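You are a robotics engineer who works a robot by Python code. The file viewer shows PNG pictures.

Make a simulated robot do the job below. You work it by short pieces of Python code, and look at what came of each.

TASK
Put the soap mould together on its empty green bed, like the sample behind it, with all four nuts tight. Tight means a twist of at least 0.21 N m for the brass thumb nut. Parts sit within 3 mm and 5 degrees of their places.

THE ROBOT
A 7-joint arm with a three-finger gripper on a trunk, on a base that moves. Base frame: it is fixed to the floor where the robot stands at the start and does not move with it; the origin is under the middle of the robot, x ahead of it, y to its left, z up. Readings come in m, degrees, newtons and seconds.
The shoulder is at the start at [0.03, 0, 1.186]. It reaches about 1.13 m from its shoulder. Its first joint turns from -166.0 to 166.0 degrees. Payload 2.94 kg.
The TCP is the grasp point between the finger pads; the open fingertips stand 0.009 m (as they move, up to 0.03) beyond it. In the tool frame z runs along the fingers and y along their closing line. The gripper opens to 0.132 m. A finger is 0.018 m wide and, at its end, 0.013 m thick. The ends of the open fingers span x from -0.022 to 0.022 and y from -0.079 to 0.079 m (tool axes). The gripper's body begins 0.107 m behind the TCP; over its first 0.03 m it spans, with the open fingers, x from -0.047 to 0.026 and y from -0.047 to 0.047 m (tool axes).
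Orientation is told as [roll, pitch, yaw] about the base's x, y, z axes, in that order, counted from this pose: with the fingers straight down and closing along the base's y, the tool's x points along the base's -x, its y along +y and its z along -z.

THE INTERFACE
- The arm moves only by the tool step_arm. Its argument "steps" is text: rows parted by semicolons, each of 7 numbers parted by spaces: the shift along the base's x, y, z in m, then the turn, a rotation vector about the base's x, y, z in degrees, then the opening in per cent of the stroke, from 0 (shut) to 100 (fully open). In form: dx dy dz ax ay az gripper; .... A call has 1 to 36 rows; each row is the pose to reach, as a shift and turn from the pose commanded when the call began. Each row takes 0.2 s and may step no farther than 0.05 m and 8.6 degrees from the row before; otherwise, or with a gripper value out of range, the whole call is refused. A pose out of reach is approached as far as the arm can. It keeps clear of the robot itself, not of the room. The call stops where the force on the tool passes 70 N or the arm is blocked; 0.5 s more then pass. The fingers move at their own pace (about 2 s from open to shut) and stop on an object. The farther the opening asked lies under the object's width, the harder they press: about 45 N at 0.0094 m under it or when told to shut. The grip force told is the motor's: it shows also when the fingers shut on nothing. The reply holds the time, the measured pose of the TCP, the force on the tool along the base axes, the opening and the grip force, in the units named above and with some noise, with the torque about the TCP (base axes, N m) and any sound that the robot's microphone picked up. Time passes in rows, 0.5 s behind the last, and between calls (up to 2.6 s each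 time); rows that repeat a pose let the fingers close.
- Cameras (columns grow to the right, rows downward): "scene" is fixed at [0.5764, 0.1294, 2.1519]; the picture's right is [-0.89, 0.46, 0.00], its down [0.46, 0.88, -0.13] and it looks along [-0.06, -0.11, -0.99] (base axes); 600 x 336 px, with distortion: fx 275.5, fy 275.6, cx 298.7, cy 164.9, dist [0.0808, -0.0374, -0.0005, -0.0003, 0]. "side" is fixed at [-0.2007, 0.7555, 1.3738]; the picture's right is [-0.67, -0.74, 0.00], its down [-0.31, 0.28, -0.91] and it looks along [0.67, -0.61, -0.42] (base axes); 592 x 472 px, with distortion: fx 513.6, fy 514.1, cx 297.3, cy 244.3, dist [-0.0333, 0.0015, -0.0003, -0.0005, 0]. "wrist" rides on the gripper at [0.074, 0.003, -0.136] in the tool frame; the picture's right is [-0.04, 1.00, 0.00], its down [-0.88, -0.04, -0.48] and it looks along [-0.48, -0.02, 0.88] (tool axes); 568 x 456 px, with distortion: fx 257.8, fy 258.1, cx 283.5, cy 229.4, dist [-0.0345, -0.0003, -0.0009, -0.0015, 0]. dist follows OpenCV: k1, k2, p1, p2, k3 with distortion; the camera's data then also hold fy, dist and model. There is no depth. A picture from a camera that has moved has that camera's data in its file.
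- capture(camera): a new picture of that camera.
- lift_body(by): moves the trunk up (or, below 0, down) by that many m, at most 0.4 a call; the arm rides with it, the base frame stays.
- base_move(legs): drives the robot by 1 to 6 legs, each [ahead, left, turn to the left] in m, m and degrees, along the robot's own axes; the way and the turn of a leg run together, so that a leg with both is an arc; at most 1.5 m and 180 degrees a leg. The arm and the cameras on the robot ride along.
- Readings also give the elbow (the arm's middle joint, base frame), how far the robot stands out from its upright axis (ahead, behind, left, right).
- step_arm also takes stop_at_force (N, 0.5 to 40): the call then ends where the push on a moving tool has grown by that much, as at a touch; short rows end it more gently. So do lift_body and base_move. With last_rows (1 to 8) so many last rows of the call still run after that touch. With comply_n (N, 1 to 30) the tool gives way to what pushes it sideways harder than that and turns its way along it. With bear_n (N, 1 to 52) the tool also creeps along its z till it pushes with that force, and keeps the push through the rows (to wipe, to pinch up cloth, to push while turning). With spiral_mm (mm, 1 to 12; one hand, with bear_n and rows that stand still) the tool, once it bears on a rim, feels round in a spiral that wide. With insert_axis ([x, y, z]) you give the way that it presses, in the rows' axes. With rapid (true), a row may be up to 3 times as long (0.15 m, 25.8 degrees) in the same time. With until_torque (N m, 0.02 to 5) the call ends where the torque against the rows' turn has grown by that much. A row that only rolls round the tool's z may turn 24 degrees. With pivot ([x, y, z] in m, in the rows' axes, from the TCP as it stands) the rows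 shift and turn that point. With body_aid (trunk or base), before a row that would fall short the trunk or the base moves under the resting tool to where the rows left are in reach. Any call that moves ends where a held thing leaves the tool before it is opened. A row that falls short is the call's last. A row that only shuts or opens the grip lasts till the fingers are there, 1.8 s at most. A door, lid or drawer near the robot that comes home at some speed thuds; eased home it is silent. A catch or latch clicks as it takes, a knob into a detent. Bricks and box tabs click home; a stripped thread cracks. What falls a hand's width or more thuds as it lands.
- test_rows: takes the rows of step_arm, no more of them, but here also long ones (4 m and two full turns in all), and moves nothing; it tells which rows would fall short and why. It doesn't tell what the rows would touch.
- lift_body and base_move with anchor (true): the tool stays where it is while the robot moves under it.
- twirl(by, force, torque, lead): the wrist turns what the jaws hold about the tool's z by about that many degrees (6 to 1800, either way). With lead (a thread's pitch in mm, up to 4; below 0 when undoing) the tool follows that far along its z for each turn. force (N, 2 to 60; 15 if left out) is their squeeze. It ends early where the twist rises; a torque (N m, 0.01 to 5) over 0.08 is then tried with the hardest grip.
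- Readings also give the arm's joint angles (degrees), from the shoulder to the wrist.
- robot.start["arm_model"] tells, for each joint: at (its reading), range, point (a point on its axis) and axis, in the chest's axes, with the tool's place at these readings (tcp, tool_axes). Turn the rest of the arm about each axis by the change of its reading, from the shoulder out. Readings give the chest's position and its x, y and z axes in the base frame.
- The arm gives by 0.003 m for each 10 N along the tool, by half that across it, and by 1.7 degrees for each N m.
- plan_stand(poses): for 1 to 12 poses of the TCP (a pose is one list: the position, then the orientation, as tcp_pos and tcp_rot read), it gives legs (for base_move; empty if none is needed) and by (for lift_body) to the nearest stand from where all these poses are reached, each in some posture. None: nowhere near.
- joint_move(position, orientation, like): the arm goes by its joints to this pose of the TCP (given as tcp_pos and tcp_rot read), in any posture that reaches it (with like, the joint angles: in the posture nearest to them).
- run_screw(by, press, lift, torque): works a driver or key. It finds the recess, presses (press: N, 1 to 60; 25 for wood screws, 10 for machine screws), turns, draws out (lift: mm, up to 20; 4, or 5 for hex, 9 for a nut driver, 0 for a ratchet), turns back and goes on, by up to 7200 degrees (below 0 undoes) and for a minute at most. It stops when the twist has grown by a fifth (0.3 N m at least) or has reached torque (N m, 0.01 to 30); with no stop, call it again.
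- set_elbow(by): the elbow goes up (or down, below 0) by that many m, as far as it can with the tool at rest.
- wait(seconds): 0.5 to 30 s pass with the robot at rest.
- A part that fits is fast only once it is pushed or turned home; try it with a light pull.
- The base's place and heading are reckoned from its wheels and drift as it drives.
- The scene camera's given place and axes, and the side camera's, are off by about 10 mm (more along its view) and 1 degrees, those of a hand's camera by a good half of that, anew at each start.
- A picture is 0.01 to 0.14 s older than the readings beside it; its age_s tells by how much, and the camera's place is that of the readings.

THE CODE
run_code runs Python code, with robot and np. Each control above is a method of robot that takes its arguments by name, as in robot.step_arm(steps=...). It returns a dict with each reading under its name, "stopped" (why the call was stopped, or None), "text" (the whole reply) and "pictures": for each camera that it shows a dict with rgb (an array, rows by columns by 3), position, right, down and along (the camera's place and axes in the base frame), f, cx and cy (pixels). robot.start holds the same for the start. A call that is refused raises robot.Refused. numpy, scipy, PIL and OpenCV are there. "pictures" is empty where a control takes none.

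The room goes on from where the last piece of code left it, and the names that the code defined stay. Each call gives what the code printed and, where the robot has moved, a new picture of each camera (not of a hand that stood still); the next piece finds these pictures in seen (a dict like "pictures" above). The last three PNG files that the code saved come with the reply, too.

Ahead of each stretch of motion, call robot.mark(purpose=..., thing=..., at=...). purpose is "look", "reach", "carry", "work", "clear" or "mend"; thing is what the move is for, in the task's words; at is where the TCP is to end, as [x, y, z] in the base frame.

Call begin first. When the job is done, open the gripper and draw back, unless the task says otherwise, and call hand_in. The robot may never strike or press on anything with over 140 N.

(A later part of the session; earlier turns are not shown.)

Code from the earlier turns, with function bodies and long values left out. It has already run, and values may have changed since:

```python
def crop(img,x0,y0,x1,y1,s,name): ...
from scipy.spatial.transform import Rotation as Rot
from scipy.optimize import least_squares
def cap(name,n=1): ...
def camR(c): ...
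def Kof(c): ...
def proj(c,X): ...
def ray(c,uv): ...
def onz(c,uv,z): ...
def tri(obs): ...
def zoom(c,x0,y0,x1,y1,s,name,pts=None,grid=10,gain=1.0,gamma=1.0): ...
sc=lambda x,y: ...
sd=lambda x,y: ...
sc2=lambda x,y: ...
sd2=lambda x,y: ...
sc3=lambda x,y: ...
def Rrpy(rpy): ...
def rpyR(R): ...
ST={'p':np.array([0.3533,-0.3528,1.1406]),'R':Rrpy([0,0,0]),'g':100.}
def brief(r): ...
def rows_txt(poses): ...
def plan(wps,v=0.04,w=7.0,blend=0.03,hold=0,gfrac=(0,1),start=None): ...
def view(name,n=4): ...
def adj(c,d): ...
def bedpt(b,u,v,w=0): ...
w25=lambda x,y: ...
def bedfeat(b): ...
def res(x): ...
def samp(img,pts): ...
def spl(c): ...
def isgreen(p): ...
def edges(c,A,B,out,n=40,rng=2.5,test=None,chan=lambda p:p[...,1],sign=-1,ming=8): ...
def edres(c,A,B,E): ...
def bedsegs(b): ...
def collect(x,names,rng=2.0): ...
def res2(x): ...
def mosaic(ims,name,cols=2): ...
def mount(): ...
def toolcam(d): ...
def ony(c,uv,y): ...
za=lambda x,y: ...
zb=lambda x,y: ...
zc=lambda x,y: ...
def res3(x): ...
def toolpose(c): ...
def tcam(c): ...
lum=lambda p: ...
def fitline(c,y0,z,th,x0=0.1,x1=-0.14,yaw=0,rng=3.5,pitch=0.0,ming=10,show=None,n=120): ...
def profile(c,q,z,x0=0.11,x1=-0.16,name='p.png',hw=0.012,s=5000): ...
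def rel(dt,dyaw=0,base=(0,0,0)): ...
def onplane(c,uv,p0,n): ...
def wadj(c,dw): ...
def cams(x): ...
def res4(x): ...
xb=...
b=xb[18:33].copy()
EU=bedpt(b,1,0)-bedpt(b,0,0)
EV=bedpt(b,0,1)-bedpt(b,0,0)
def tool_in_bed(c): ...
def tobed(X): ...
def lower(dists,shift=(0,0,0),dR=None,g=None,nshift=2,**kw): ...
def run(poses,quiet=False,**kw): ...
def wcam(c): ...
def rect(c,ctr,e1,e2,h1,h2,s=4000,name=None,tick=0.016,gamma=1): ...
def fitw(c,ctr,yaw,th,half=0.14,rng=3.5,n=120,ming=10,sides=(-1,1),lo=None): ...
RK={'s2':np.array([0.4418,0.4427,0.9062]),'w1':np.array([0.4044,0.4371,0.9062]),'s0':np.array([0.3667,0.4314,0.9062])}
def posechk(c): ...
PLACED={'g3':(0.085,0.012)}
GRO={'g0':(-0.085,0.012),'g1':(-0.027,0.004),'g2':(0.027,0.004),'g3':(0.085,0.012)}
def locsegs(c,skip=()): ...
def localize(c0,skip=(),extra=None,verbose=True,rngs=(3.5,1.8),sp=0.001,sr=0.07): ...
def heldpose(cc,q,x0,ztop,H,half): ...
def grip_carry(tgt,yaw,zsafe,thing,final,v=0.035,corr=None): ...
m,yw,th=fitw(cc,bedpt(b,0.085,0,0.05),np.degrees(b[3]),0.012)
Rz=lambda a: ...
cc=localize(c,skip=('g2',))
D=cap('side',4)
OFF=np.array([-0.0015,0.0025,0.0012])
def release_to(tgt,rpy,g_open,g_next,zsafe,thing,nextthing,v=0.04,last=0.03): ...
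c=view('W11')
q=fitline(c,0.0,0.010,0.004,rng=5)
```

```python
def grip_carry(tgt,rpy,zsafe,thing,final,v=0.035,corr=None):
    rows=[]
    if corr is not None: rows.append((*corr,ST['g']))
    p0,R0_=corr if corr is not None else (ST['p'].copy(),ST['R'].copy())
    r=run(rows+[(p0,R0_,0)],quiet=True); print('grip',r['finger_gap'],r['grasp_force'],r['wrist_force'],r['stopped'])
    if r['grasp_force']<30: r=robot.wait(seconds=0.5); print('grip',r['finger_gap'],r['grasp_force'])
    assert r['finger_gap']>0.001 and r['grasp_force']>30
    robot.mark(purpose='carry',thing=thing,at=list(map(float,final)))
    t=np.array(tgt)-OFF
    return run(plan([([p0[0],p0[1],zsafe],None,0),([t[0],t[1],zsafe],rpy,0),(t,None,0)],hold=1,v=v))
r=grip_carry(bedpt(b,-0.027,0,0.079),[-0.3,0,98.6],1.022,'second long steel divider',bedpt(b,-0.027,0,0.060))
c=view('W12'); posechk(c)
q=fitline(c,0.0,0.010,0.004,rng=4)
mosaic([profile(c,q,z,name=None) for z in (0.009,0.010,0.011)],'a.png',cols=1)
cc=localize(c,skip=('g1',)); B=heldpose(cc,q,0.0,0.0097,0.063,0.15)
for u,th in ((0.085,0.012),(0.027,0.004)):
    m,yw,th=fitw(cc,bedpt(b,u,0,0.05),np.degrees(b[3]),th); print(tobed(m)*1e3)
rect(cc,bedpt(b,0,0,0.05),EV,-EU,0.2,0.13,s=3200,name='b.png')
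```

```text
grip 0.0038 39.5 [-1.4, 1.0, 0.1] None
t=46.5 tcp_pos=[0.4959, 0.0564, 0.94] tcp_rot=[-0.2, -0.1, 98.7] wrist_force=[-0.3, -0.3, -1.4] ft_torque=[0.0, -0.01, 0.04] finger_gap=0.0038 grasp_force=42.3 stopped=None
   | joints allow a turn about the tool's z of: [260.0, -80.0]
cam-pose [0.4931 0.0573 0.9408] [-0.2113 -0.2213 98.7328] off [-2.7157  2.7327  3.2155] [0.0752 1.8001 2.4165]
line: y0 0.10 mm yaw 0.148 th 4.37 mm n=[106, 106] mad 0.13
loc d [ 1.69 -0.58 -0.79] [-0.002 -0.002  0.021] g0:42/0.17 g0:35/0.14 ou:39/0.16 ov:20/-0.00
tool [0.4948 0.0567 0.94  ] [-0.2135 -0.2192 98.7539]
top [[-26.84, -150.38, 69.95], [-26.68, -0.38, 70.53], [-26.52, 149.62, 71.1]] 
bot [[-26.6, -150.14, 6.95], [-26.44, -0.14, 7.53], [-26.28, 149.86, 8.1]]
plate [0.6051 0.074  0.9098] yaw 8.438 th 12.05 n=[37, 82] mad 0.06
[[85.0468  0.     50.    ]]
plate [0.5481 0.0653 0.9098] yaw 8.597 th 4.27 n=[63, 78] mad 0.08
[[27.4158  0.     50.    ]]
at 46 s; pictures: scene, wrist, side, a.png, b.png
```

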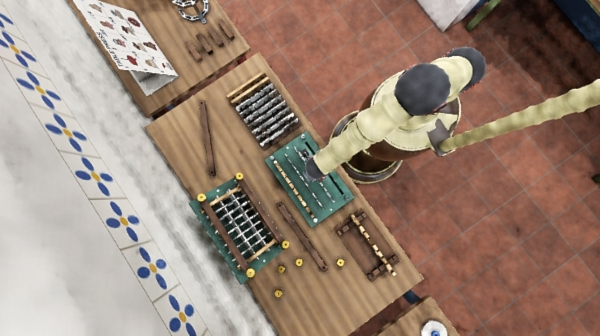

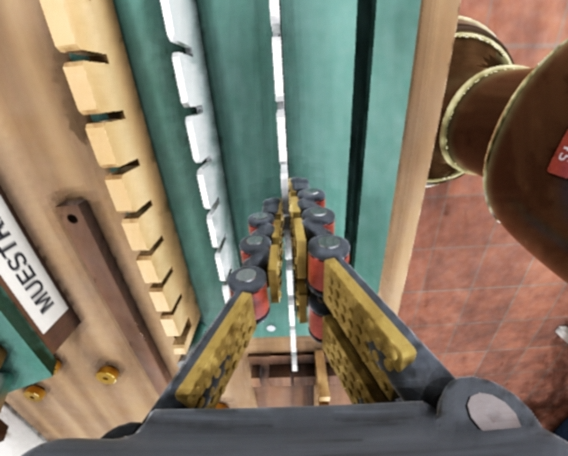

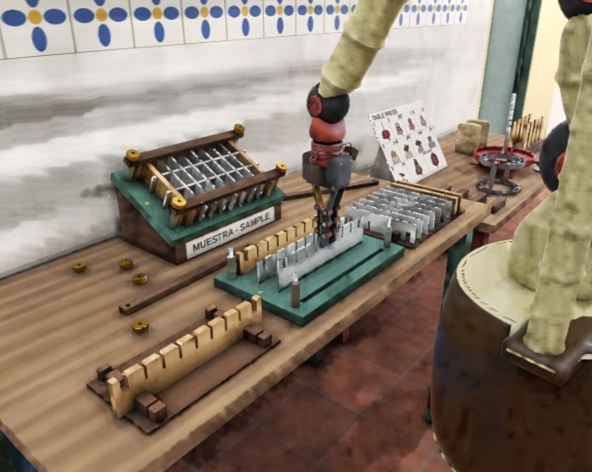

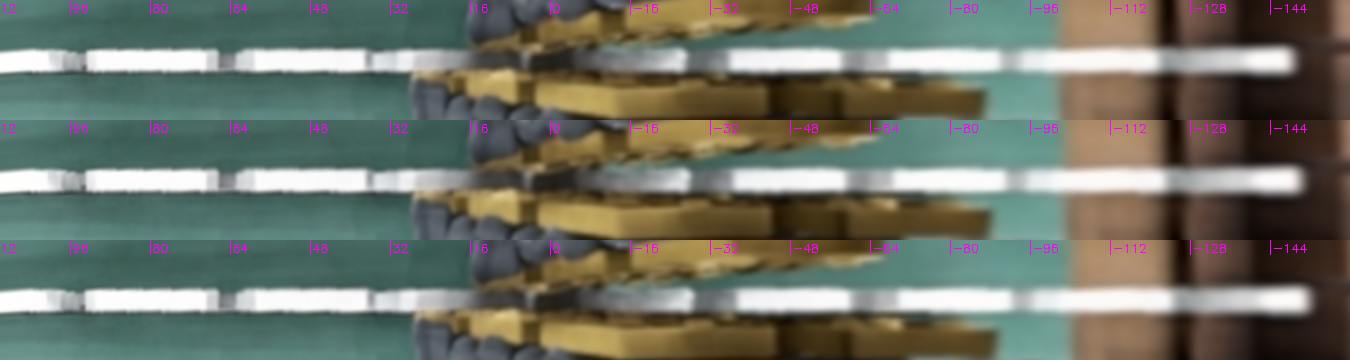

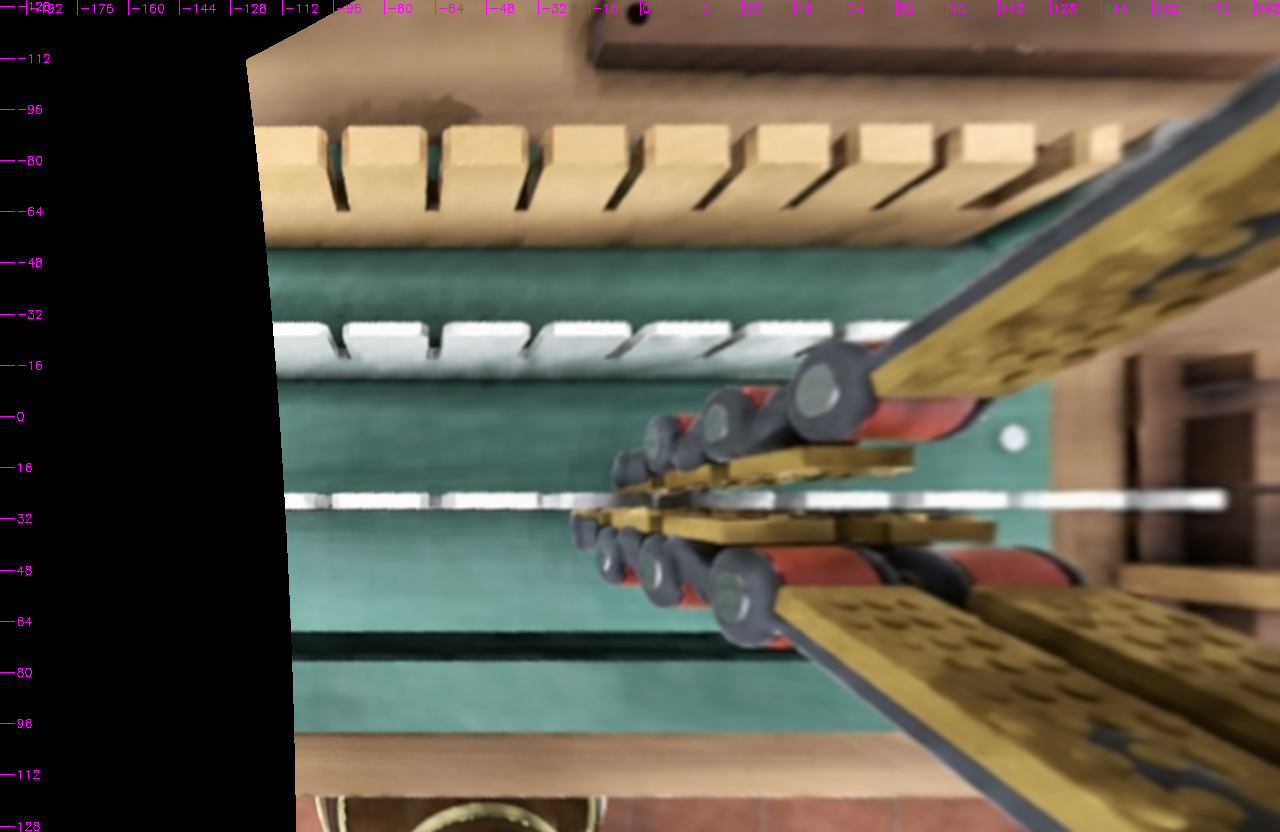

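```python
dR=Rz(0.05)@Rot.from_rotvec(-EU*np.radians(0.15)).as_matrix()
r=lower([0.002,0.004]+list(np.arange(0.0055,0.0095,0.0015))+list(np.arange(0.011,0.0271,0.002)),shift=-EU*0.0006+EV*0.0001,dR=dR,nshift=1,stop_at_force=8)
c=view('W13'); posechk(c)
q=fitline(c,0.0,0.0097,0.004)
cc=localize(c,skip=('g1',)); B=heldpose(cc,q,0.0,0.0097,0.063,0.15)
```

```text
t=49.6 tcp_pos=[0.4941, 0.0568, 0.92] tcp_rot=[-0.3, 0.2, 98.7] wrist_force=[0.4, -0.8, 0.5] ft_torque=[0.29, 0.13, 0.06] finger_gap=0.0038 grasp_force=43.1 stopped=stopped in row 13: the force on the tool changed by as much as was asked; the commanded pose now lies on the row's line, as far along as the tool got
   | joints allow a turn about the tool's z of: [260.0, -80.0]
cam-pose [0.4939 0.0581 0.9207] [-0.2123  0.1605 98.6436] off [-1.3536  3.5369  1.9084] [-1.1166  2.1916  1.2   ]
line: y0 0.10 mm yaw 0.132 th 4.40 mm n=[101, 108] mad 0.13
loc d [ 0.49 -0.55 -0.29] [ 0.018 -0.006  0.102] g0:40/0.23 g0:32/0.18 ou:37/0.20 ov:28/0.02
tool [0.4942 0.0576 0.9204] [-0.221   0.1439 98.7456]
top [[-27.21, -149.49, 51.33], [-27.07, 0.51, 50.96], [-26.93, 150.51, 50.58]] 
bot [[-26.97, -149.65, -11.67], [-26.83, 0.35, -12.04], [-26.69, 150.35, -12.42]]
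at 50 s; pictures: scene, wrist, side
```

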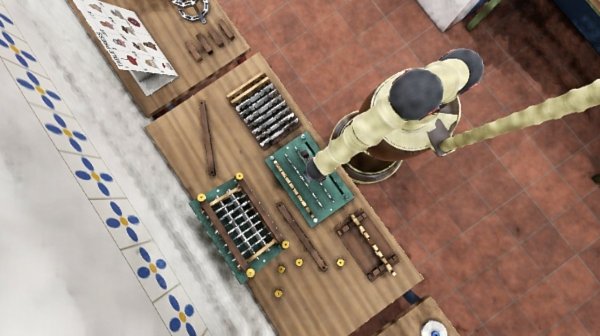

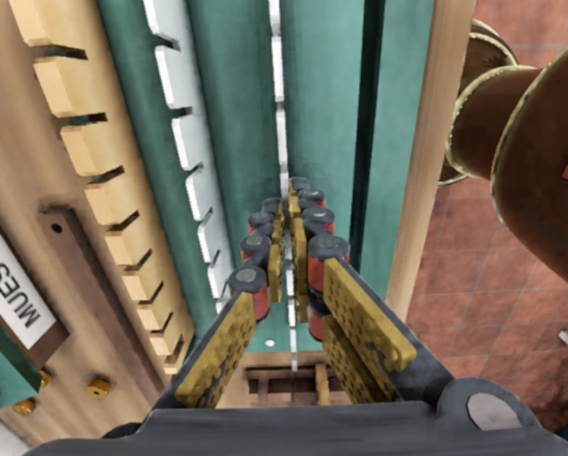

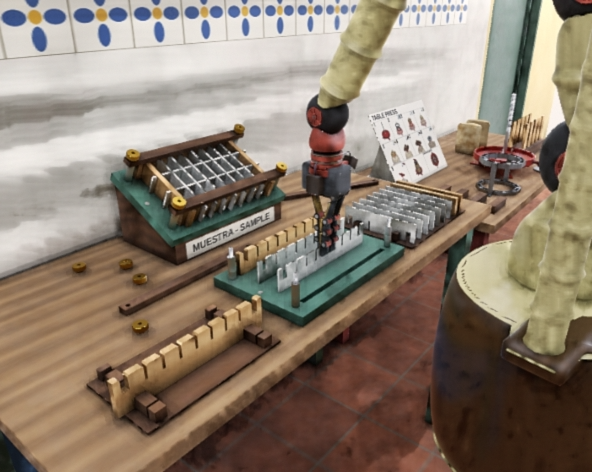

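```python
PLACED['g1']=GRO['g1']
r=release_to(RK['w1']+[0,0,0.009],[-0.2,0,98.55],14,19,0.985,'second long steel divider','second long wooden wall')
c=view('W14'); posechk(c)
q=fitline(c,0.0,0.009,0.012,rng=5)
mosaic([profile(c,q,z,name=None) for z in (0.008,0.009,0.010)],'a.png',cols=1)
```

```text
open 0.0183 [-0.4, -0.1, 0.2] None
t=54.1 tcp_pos=[0.4018, 0.4363, 0.9153] tcp_rot=[0.0, 0.0, 98.7] wrist_force=[0.2, 0.3, -0.2] ft_torque=[0.03, 0.02, 0.01] finger_gap=0.0251 grasp_force=0.0 stopped=None
   | joints allow a turn about the tool's z of: [220.0, -120.0]
cam-pose [0.4036 0.438  0.9159] [-0.0327 -0.0179 98.5877] off [-2.2523  3.4088  1.925 ] [-4.1  1.7  1.3]
line: y0 0.97 mm yaw 0.010 th 12.19 mm n=[102, 98] mad 0.11
at 54 s; pictures: scene, wrist, side, a.png
```

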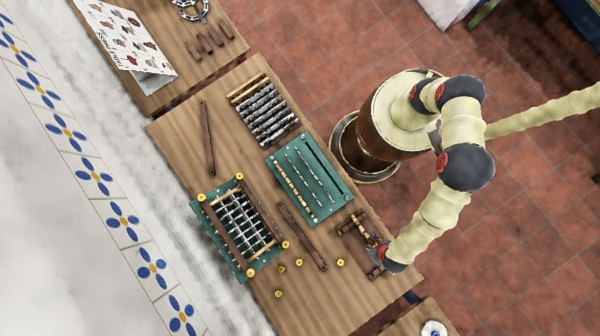

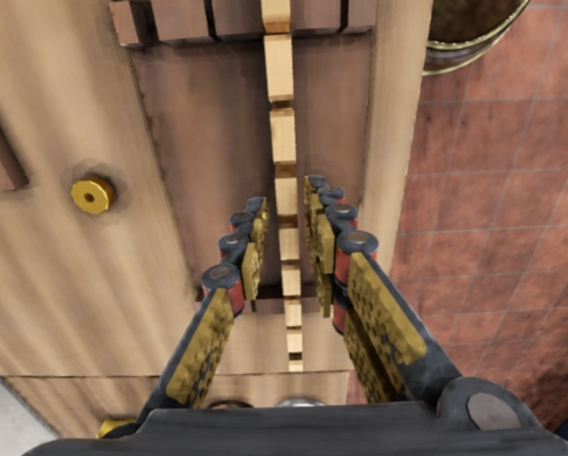

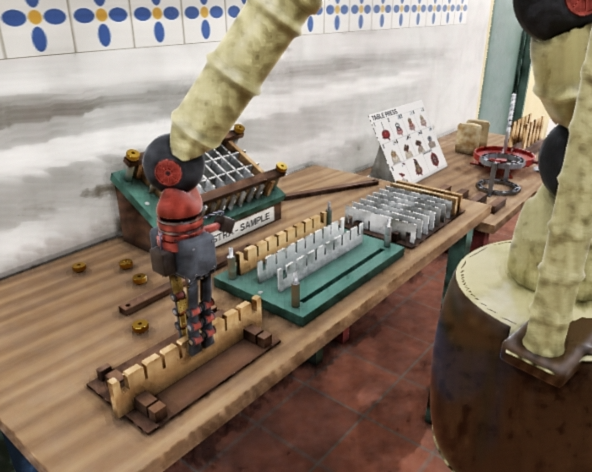

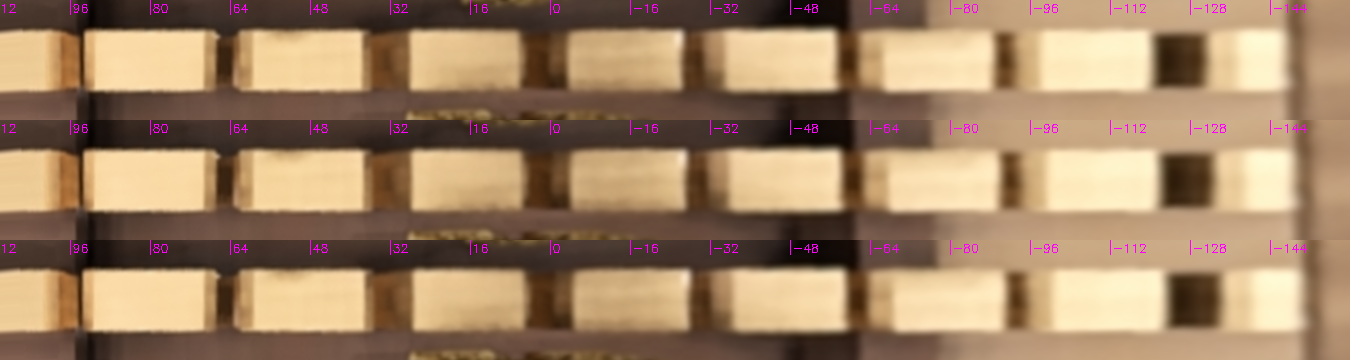

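```python
UOFF={'g3':0.0,'g2':0.0003,'g1':0.0,'g0':0.0}
def plate_marks(c,keys=None):
    S=[]; cp=tobed(c['position'])[0]
    for k,(u,w) in PLACED.items():
        if keys is not None and k not in keys: continue
        u=u+UOFF[k]
        for sg in (-1,1):
            if (cp[0]-u)*sg<w/2+0.002:   # silhouette edge only
                for j in range(-4,4):
                    S.append((k+'t',bedpt(b,u+sg*w/2,j*0.032+0.007,0.05),bedpt(b,u+sg*w/2,j*0.032+(0.025 if -4<j<3 else 0.023),0.05),sg*EU,6,dict(chan=lum,ming=8),0.2,0.3))
    return S
r=grip_carry(bedpt(b,-0.085,0,0.078),[-0.2,0,98.6],1.022,'second long wooden wall',bedpt(b,-0.085,0,0.060),corr=rel([0,0.0007,0]))
c=view('W15'); posechk(c)
q=fitline(c,0.0,0.0095,0.012,rng=4)
mosaic([profile(c,q,z,name=None) for z in (0.0085,0.0095,0.0105)],'a.png',cols=1)
cc=localize(c,skip=('g0',),extra=plate_marks); B=heldpose(cc,q,0.0,0.0095,0.063,0.15)
rect(cc,bedpt(b,0,0,0.05),EV,-EU,0.2,0.13,s=3200,name='b.png')
```

```text
grip 0.0119 45.1 [-0.3, 0.6, 0.7] None
t=59.5 tcp_pos=[0.4358, 0.0478, 0.9388] tcp_rot=[0.1, 0.1, 98.7] wrist_force=[0.2, 0.2, -1.4] ft_torque=[0.01, 0.0, 0.01] finger_gap=0.0119 grasp_force=44.4 stopped=None
   | joints allow a turn about the tool's z of: [260.0, -80.0]
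cam-pose [0.4355 0.0474 0.9383] [ 0.0168 -0.0614 98.5435] off [-3.0149  1.5394  1.6943] [-2.6871  1.94    2.2165]
line: y0 -0.07 mm yaw 0.057 th 12.29 mm n=[98, 94] mad 0.13
loc d [0.94 1.53 0.57] [-0.124 -0.013  0.169] ou:21/-0.06 ov:40/0.02 g3t:2/0.43 g3t:6/0.14 g3t:6/0.02 g3t:6/-0.04 g3t:6/-0.08 g3t:6/-0.14 g2t:5/-0.15 g2t:6/-0.02 g2t:6/0.01 g2t:6/-0.01 g2t:6/0.07 g2t:6/-0.01 g2t:6/0.01 g2t:6/0.04 g1t:3/0.10 g1t:6/0.04 g1t:6/0.05 g1t:6/0.02 g1t:6/-0.05 g1t:6/-0.06 g1t:4/0.01
tool [0.4362 0.0486 0.9387] [ 0.023   0.0633 98.7125]
top [[-85.67, -149.63, 69.57], [-85.64, 0.37, 69.41], [-85.61, 150.37, 69.24]] 
bot [[-85.69, -149.7, 6.57], [-85.66, 0.3, 6.41], [-85.63, 150.3, 6.24]]
at 60 s; pictures: scene, wrist, side, a.png, b.png
```

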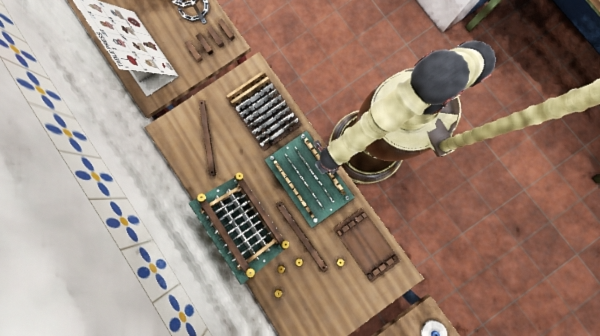

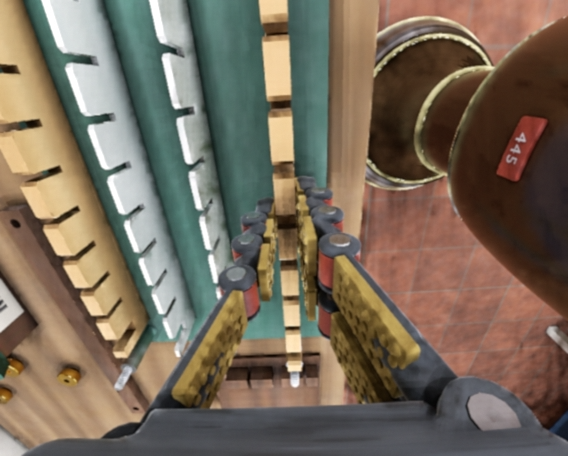

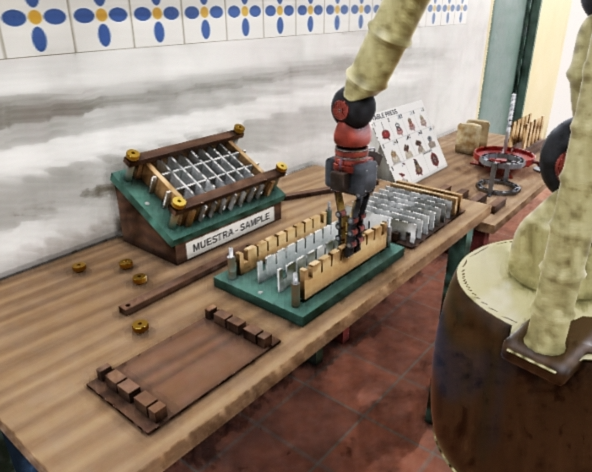

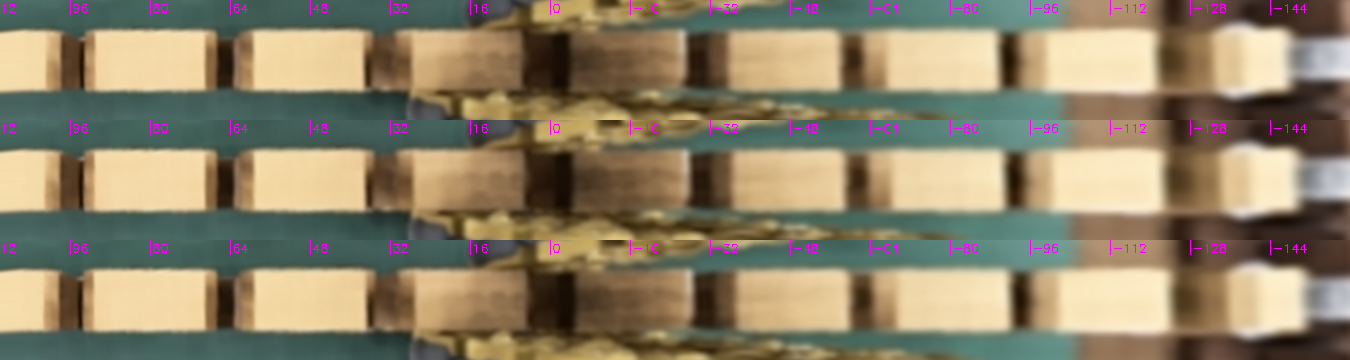

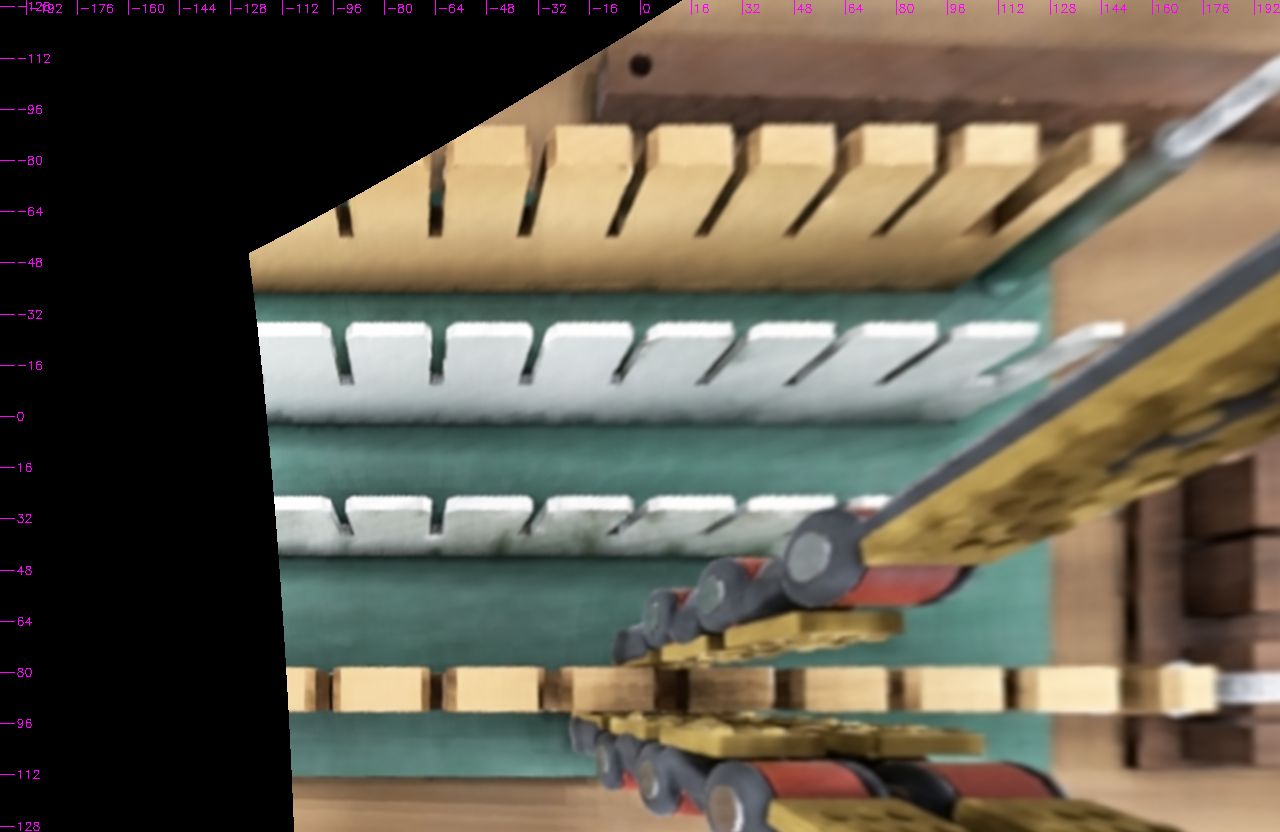

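```python
r=lower([0.0015,0.003]+list(np.arange(0.0045,0.009,0.0015))+list(np.arange(0.010,0.0261,0.002)),shift=EU*0.0006+EV*0.0002,nshift=1,stop_at_force=8)
c=view('W16'); posechk(c)
q=fitline(c,0.0,0.0095,0.012)
cc=localize(c,skip=('g0',),extra=plate_marks,verbose=False); B=heldpose(cc,q,0.0,0.0095,0.063,0.15)
D=cap('side',4); zoom(D,205,170,415,335,6,'c.png')
# the cross plates' rack, from the first two wrist pictures
C=cams(xb)
for k in ('W0','W1'): spl(C[k])
za0=lambda x,y:np.array([200+x/6,175+y/6])
for a_,b_ in [((1064,168),(376,184)),((1086,742),(333,598)),((938,200),(290,151)),((983,762),(268,579)),((876,778),(203,560)),((778,794),(136,540)),((676,810),(69,519))]:
    print(*tri([(C['W0'],za0(*a_)),(C['W1'],w25(*b_))]))
```

```text
t=62.7 tcp_pos=[0.4376, 0.0467, 0.919] tcp_rot=[0.2, 0.0, 98.7] wrist_force=[-1.0, -0.4, 0.5] ft_torque=[0.25, 0.08, 0.15] finger_gap=0.0119 grasp_force=44.8 stopped=stopped in row 13: the force on the tool changed by as much as was asked; the commanded pose now lies on the row's line, as far along as the tool got
   | joints allow a turn about the tool's z of: [260.0, -80.0]
cam-pose [0.4381 0.0477 0.9192] [ 0.2765  0.0273 98.7385] off [-0.9072  1.5224  1.4496] [-1.4501  0.5519  1.2   ]
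line: y0 -0.10 mm yaw 0.127 th 12.25 mm n=[94, 93] mad 0.10
tool [0.4378 0.0494 0.9198] [ 0.3026 -0.0025 98.8152]
top [[-83.95, -149.13, 50.5], [-84.01, 0.88, 50.5], [-84.07, 150.88, 50.51]] 
bot [[-84.29, -149.12, -12.5], [-84.34, 0.88, -12.5], [-84.4, 150.88, -12.49]]
[ 0.4482 -0.2079  0.8898] [array([-0. ,  0.1]), array([ 0.1, -0.1])]
[ 0.6538 -0.1763  0.8902] [array([ 0. , -0.3]), array([-0.2,  0.3])]
[ 0.4536 -0.2416  0.8919] [array([ 0.2, -0.5]), array([-0.6,  0.7])]
[ 0.6588 -0.2103  0.8914] [array([ 0. , -0.5]), array([-0.5,  0.6])]
[ 0.6658 -0.2451  0.8893] [array([ 0. , -0.5]), array([-0.4,  0.5])]
[ 0.6692 -0.2782  0.8913] [array([ 0. , -0.4]), array([-0.4,  0.5])]
[ 0.6744 -0.3124  0.891 ] [array([ 0. , -0.5]), array([-0.6,  0.6])]
at 63 s; pictures: scene, wrist, side, c.png
```

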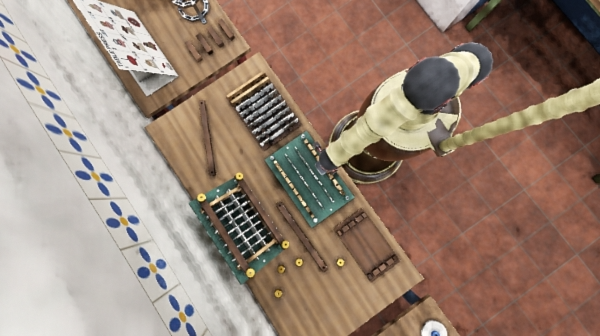

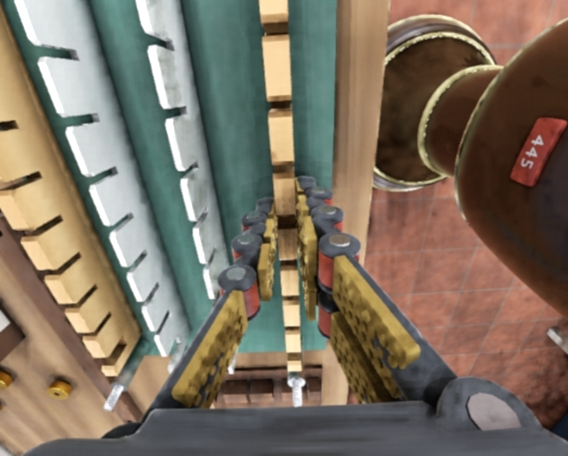

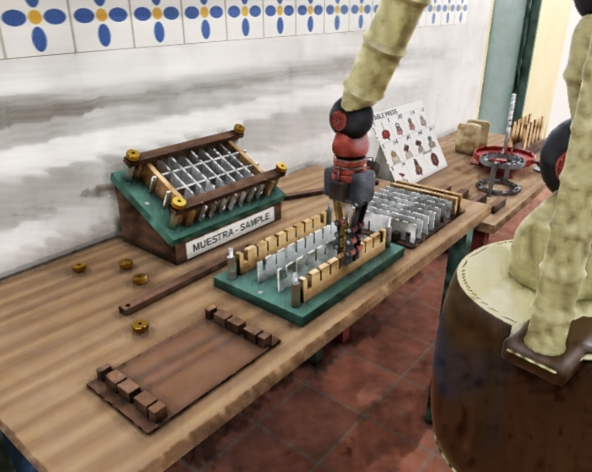

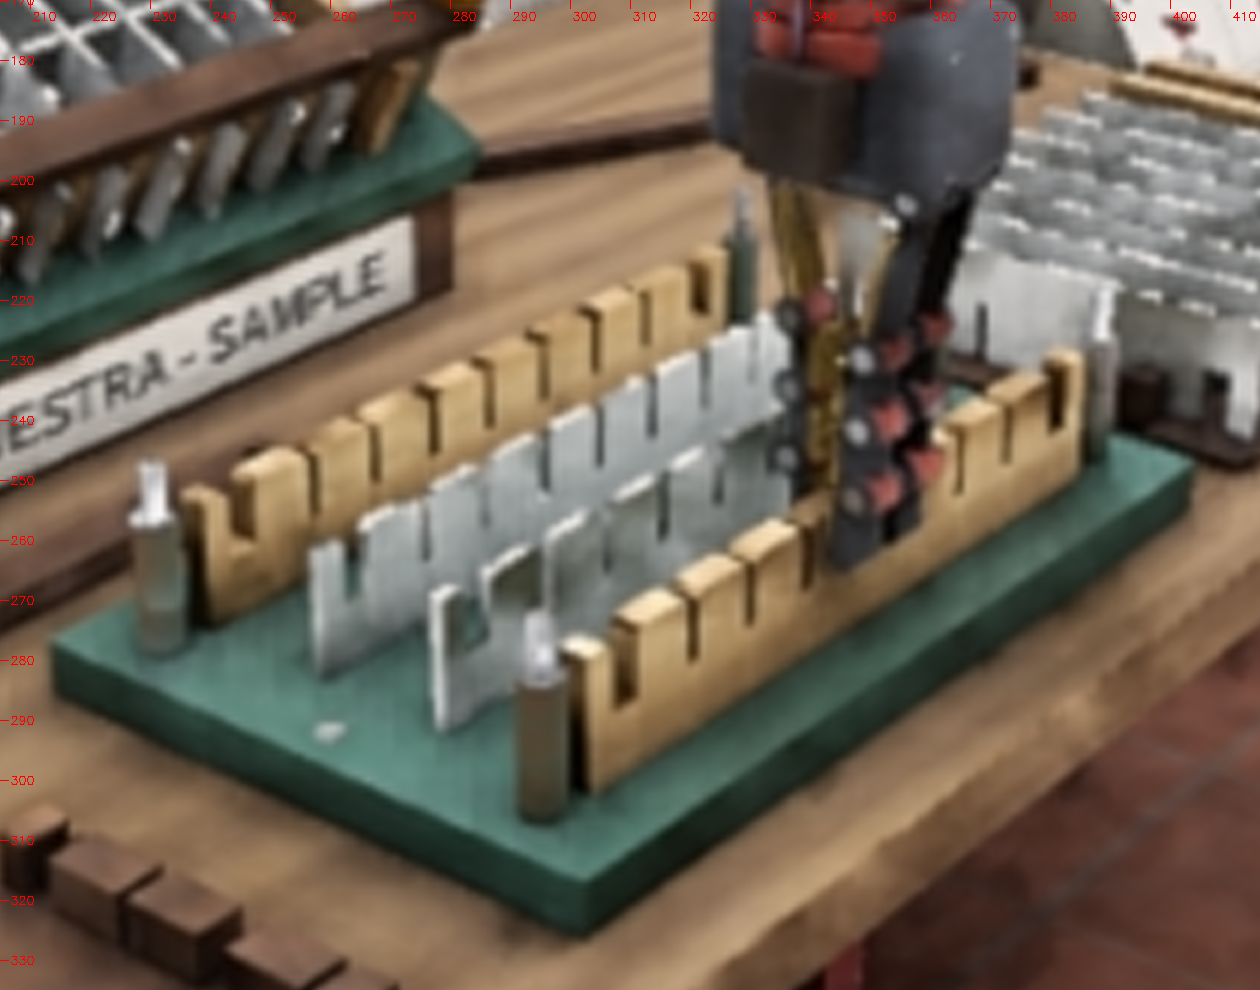

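```python
PLACED['g0']=GRO['g0']
c0=np.array([0.551,-0.1921,0.892]); a=np.radians(8.7); ru=np.array([np.cos(a),np.sin(a),0]); rv=np.array([-np.sin(a),np.cos(a),0])
mosaic([rect(C[k],c0-rv*0.136,rv,ru,0.16,0.13,s=2500,tick=0.017) for k in ('W0','W1')],'a.png',cols=2)
for k in range(9):
    th=0.004 if k<7 else 0.012
    print(k); fitw(C['W0'],c0-rv*0.0343*k,8.7+90,th,half=0.095,rng=3)
    if k<4: fitw(C['W1'],c0-rv*0.0343*k,8.7+90,th,half=0.095,rng=3)
print(onz(C['W0'],[za0(1064,168),za0(1086,745),za0(322,320),za0(478,840),za0(203,335),za0(380,857),za0(92,358),za0(287,869)],0.892))
```

```text
0
plate [ 0.551  -0.1921  0.892 ] yaw 98.659 th 5.33 n=[120, 120] mad 0.13
plate [ 0.551  -0.1919  0.892 ] yaw 98.611 th 4.81 n=[120, 114] mad 0.12
1
plate [ 0.5562 -0.2258  0.892 ] yaw 98.614 th 5.46 n=[120, 120] mad 0.11
plate [ 0.5561 -0.2256  0.892 ] yaw 98.579 th 4.69 n=[120, 120] mad 0.11
2
plate [ 0.5614 -0.2598  0.892 ] yaw 98.659 th 5.67 n=[55, 120] mad 0.12
plate [ 0.5613 -0.2593  0.892 ] yaw 98.544 th 4.79 n=[120, 120] mad 0.10
3
plate [ 0.5666 -0.2938  0.892 ] yaw 98.649 th 6.20 n=[120, 120] mad 0.09
plate [ 0.5664 -0.2929  0.892 ] yaw 98.613 th 4.75 n=[120, 120] mad 0.11
4
plate [ 0.5716 -0.3267  0.892 ] yaw 98.753 th 7.35 n=[120, 120] mad 0.09
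5
plate [ 0.5769 -0.3614  0.892 ] yaw 98.738 th 5.70 n=[120, 84] mad 0.05
6
plate [ 0.5821 -0.3953  0.892 ] yaw 98.691 th 5.64 n=[120, 113] mad 0.09
7
plate [ 0.5873 -0.4291  0.892 ] yaw 98.727 th 13.44 n=[120, 120] mad 0.07
8
plate [ 0.5924 -0.4626  0.892 ] yaw 98.648 th 12.75 n=[120, 120] mad 0.06
[[ 0.447  -0.2087  0.892 ]
 [ 0.6542 -0.1768  0.892 ]
 [ 0.4814 -0.4109  0.892 ]
 [ 0.6849 -0.3803  0.892 ]
 [ 0.4842 -0.4447  0.892 ]
 [ 0.6912 -0.4145  0.892 ]
 [ 0.4898 -0.4772  0.892 ]
 [ 0.6953 -0.4472  0.892 ]]
at 63 s; pictures: a.png
```

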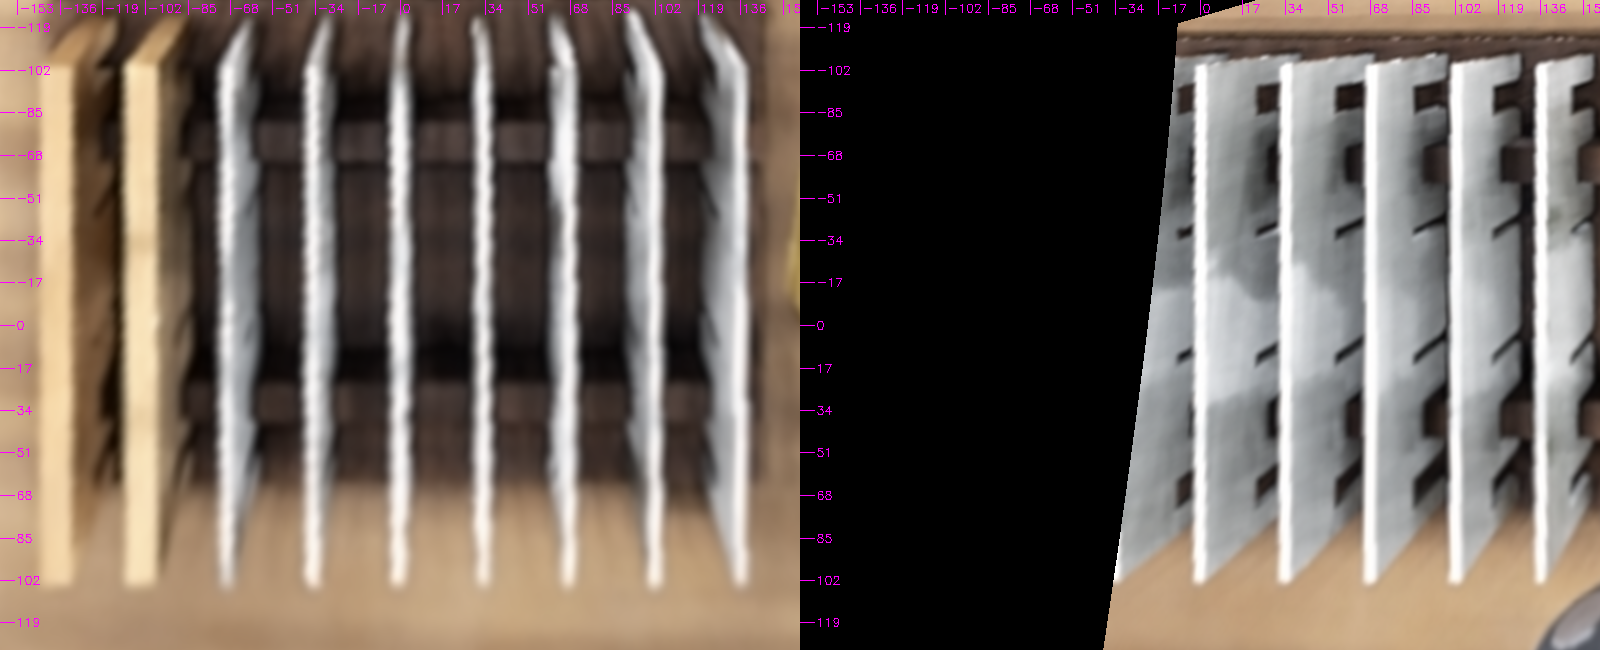

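```python
XR=[np.array([0.551,-0.192,0.893])-rv*0.0342*k for k in range(9)]
OFF=np.array([-0.001,0.0012,0.0012])
r=release_to(XR[0]+[0,0,0.012],[0,0,8.65],19,13,0.985,'second long wooden wall','steel cross plate 1')
c=view('X0'); posechk(c)
q=fitline(c,0.0,0.012,0.004,rng=6,x0=0.098,x1=-0.098)
mosaic([profile(c,q,z,name=None,x0=0.12,x1=-0.12) for z in (0.010,0.012,0.014)],'a.png',cols=1)
```

```text
open 0.025 [-0.8, 0.4, -0.3] None
t=68.3 tcp_pos=[0.5496, -0.1925, 0.9044] tcp_rot=[0.0, -0.2, 8.9] wrist_force=[-0.2, -0.5, 0.2] ft_torque=[-0.01, -0.01, -0.01] finger_gap=0.0185 grasp_force=0.1 stopped=None
   | joints allow a turn about the tool's z of: [200.0, -140.0]
cam-pose [ 0.5488 -0.1923  0.9049] [ 0.0272 -0.1301  8.8501] off [-3.1841  0.87    1.0657] [-2.4  0.7  0.6]
line: y0 -0.37 mm yaw 0.200 th 4.73 mm n=[120, 120] mad 0.13
at 68 s; pictures: scene, wrist, side, a.png
```

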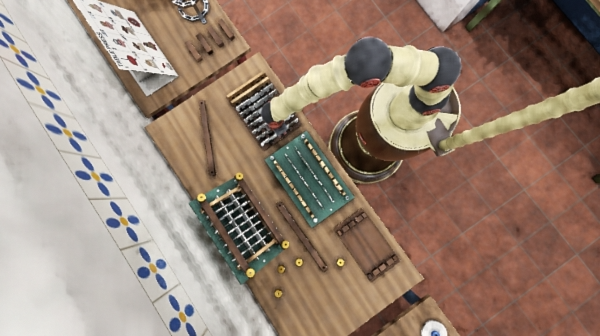

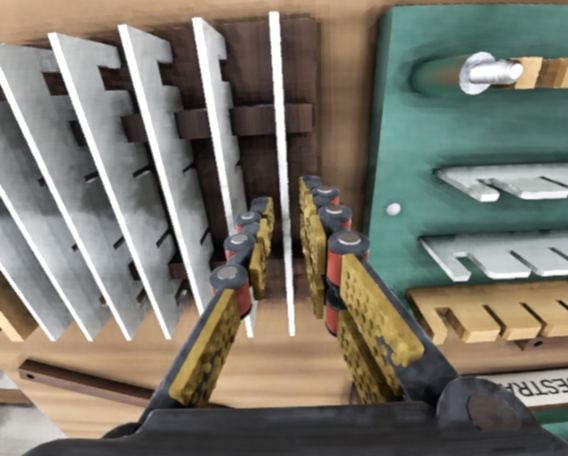

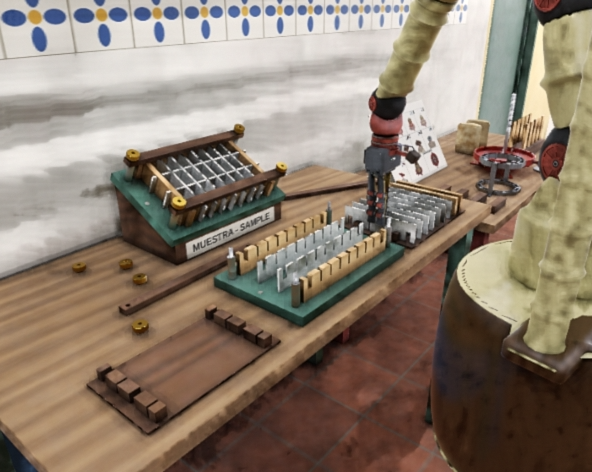

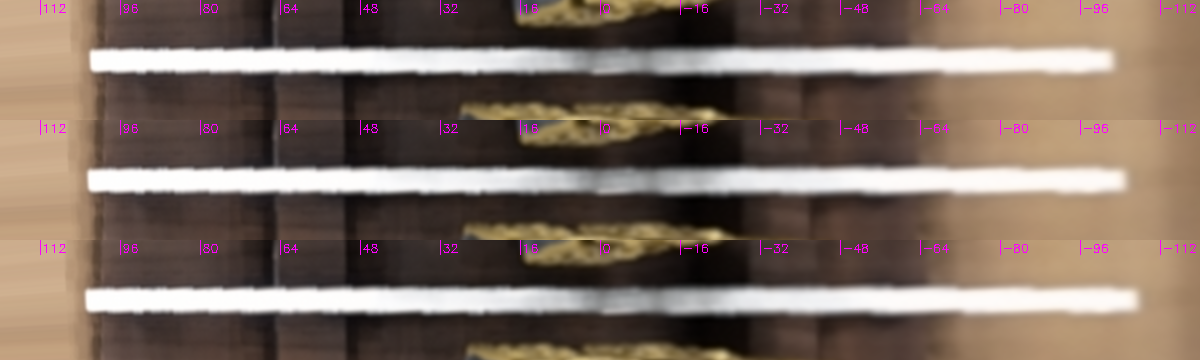

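```python
LX=0.206
def fitx(c,th,z0=0.0115,rng=6):
    q=fitline(c,0.0,z0,th,rng=rng,x0=0.095,x1=-0.095); tc=tcam(c); s=np.array([0.0,z0])
    def segs(s): return [(np.array([s[0]+sg*LX/2,q[0]+q[1]*sg*LX/2-th*.2,s[1]]),np.array([s[0]+sg*LX/2,q[0]+q[1]*sg*LX/2+th*.2,s[1]]),np.array([sg,0,0])) for sg in (1,-1)]
    for rg in (7,2):
        Es=[edges(tc,A,B,o,5,rg,chan=lum,ming=6) for A,B,o in segs(s)]
        f=lambda s:np.r_[np.concatenate([edres(tc,A,B,E)+0.3 for (A,B,o),E in zip(segs(s),Es) if len(E)]),(s[1]-z0)*100,s[0]*10]
        s=least_squares(f,s,x_scale=1e-3,loss='soft_l1').x
    print('ends: x0 %.2f z %.2f n=%s'%(s[0]*1e3,s[1]*1e3,[len(E) for E in Es])); return q,s
q,s_=fitx(c,0.004)
OFF=np.array([-0.002,0.0016,0.0014])
r=grip_carry(bedpt(b,0,0.096,0.117),[0,0,8.65],1.008,'steel cross plate 1',bedpt(b,0,0.096,0.0613),corr=rel([s_[0],q[0],0]))
c=view('X1'); posechk(c)
q,s_=fitx(c,0.004)
cc=localize(c,extra=plate_marks); B=heldpose(cc,q,s_[0],s_[1],0.05,LX/2)
rect(cc,bedpt(b,0,0,0.05),EV,EU,0.2,0.13,s=3200,name='b.png')
D=cap('side',4); zoom(D,205,170,415,335,6,'c.png')
```

```text
line: y0 -0.36 mm yaw 0.200 th 4.71 mm n=[120, 120] mad 0.13
ends: x0 -0.76 z 11.28 n=[5, 5]
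grip 0.0043 38.7 [-0.5, 0.0, 0.5] None
t=73.8 tcp_pos=[0.5082, 0.1556, 0.9754] tcp_rot=[0.1, 0.2, 8.6] wrist_force=[0.1, 0.0, -0.1] ft_torque=[0.01, 0.03, 0.0] finger_gap=0.0043 grasp_force=42.4 stopped=None
   | joints allow a turn about the tool's z of: [160.0, -180.0]
cam-pose [0.5063 0.1567 0.9764] [0.0907 0.1527 8.7299] off [-2.2069  2.1908  1.0156] [-0.3504  1.1277  0.0165]
line: y0 0.05 mm yaw 0.167 th 4.44 mm n=[104, 100] mad 0.13
ends: x0 0.90 z 10.73 n=[5, 5]
loc d [0.56 0.39 0.67] [-0.027 -0.037  0.06 ] ou:49/0.07 ov:31/-0.14 ov:69/-0.06 g3t:6/0.33 g3t:6/0.33 g3t:6/0.22 g3t:6/0.15 g3t:6/0.06 g3t:3/-1.28 g3t:1/0.05 g3t:4/-0.17 g2t:6/-0.01 g2t:6/0.02 g2t:6/-0.01 g2t:6/-0.01 g2t:6/0.02 g2t:6/0.15 g2t:1/1.07 g2t:1/0.07 g1t:6/0.02 g1t:6/-0.07 g1t:6/0.04 g1t:6/-0.09 g1t:6/-0.15 g1t:6/-0.10 g1t:6/-0.01 g1t:6/0.00 g0t:6/0.05 g0t:6/0.05 g0t:6/-0.00 g0t:6/-0.04 g0t:6/-0.01 g0t:6/0.01 g0t:6/-0.16
tool [0.507  0.1571 0.9771] [0.0583 0.1199 8.7895]
top [[-103.35, 97.05, 106.81], [-0.35, 96.97, 106.59], [102.65, 96.89, 106.38]] 
bot [[-103.45, 97.1, 56.81], [-0.45, 97.02, 56.59], [102.55, 96.94, 56.38]]
at 74 s; pictures: scene, wrist, side, b.png, c.png
```

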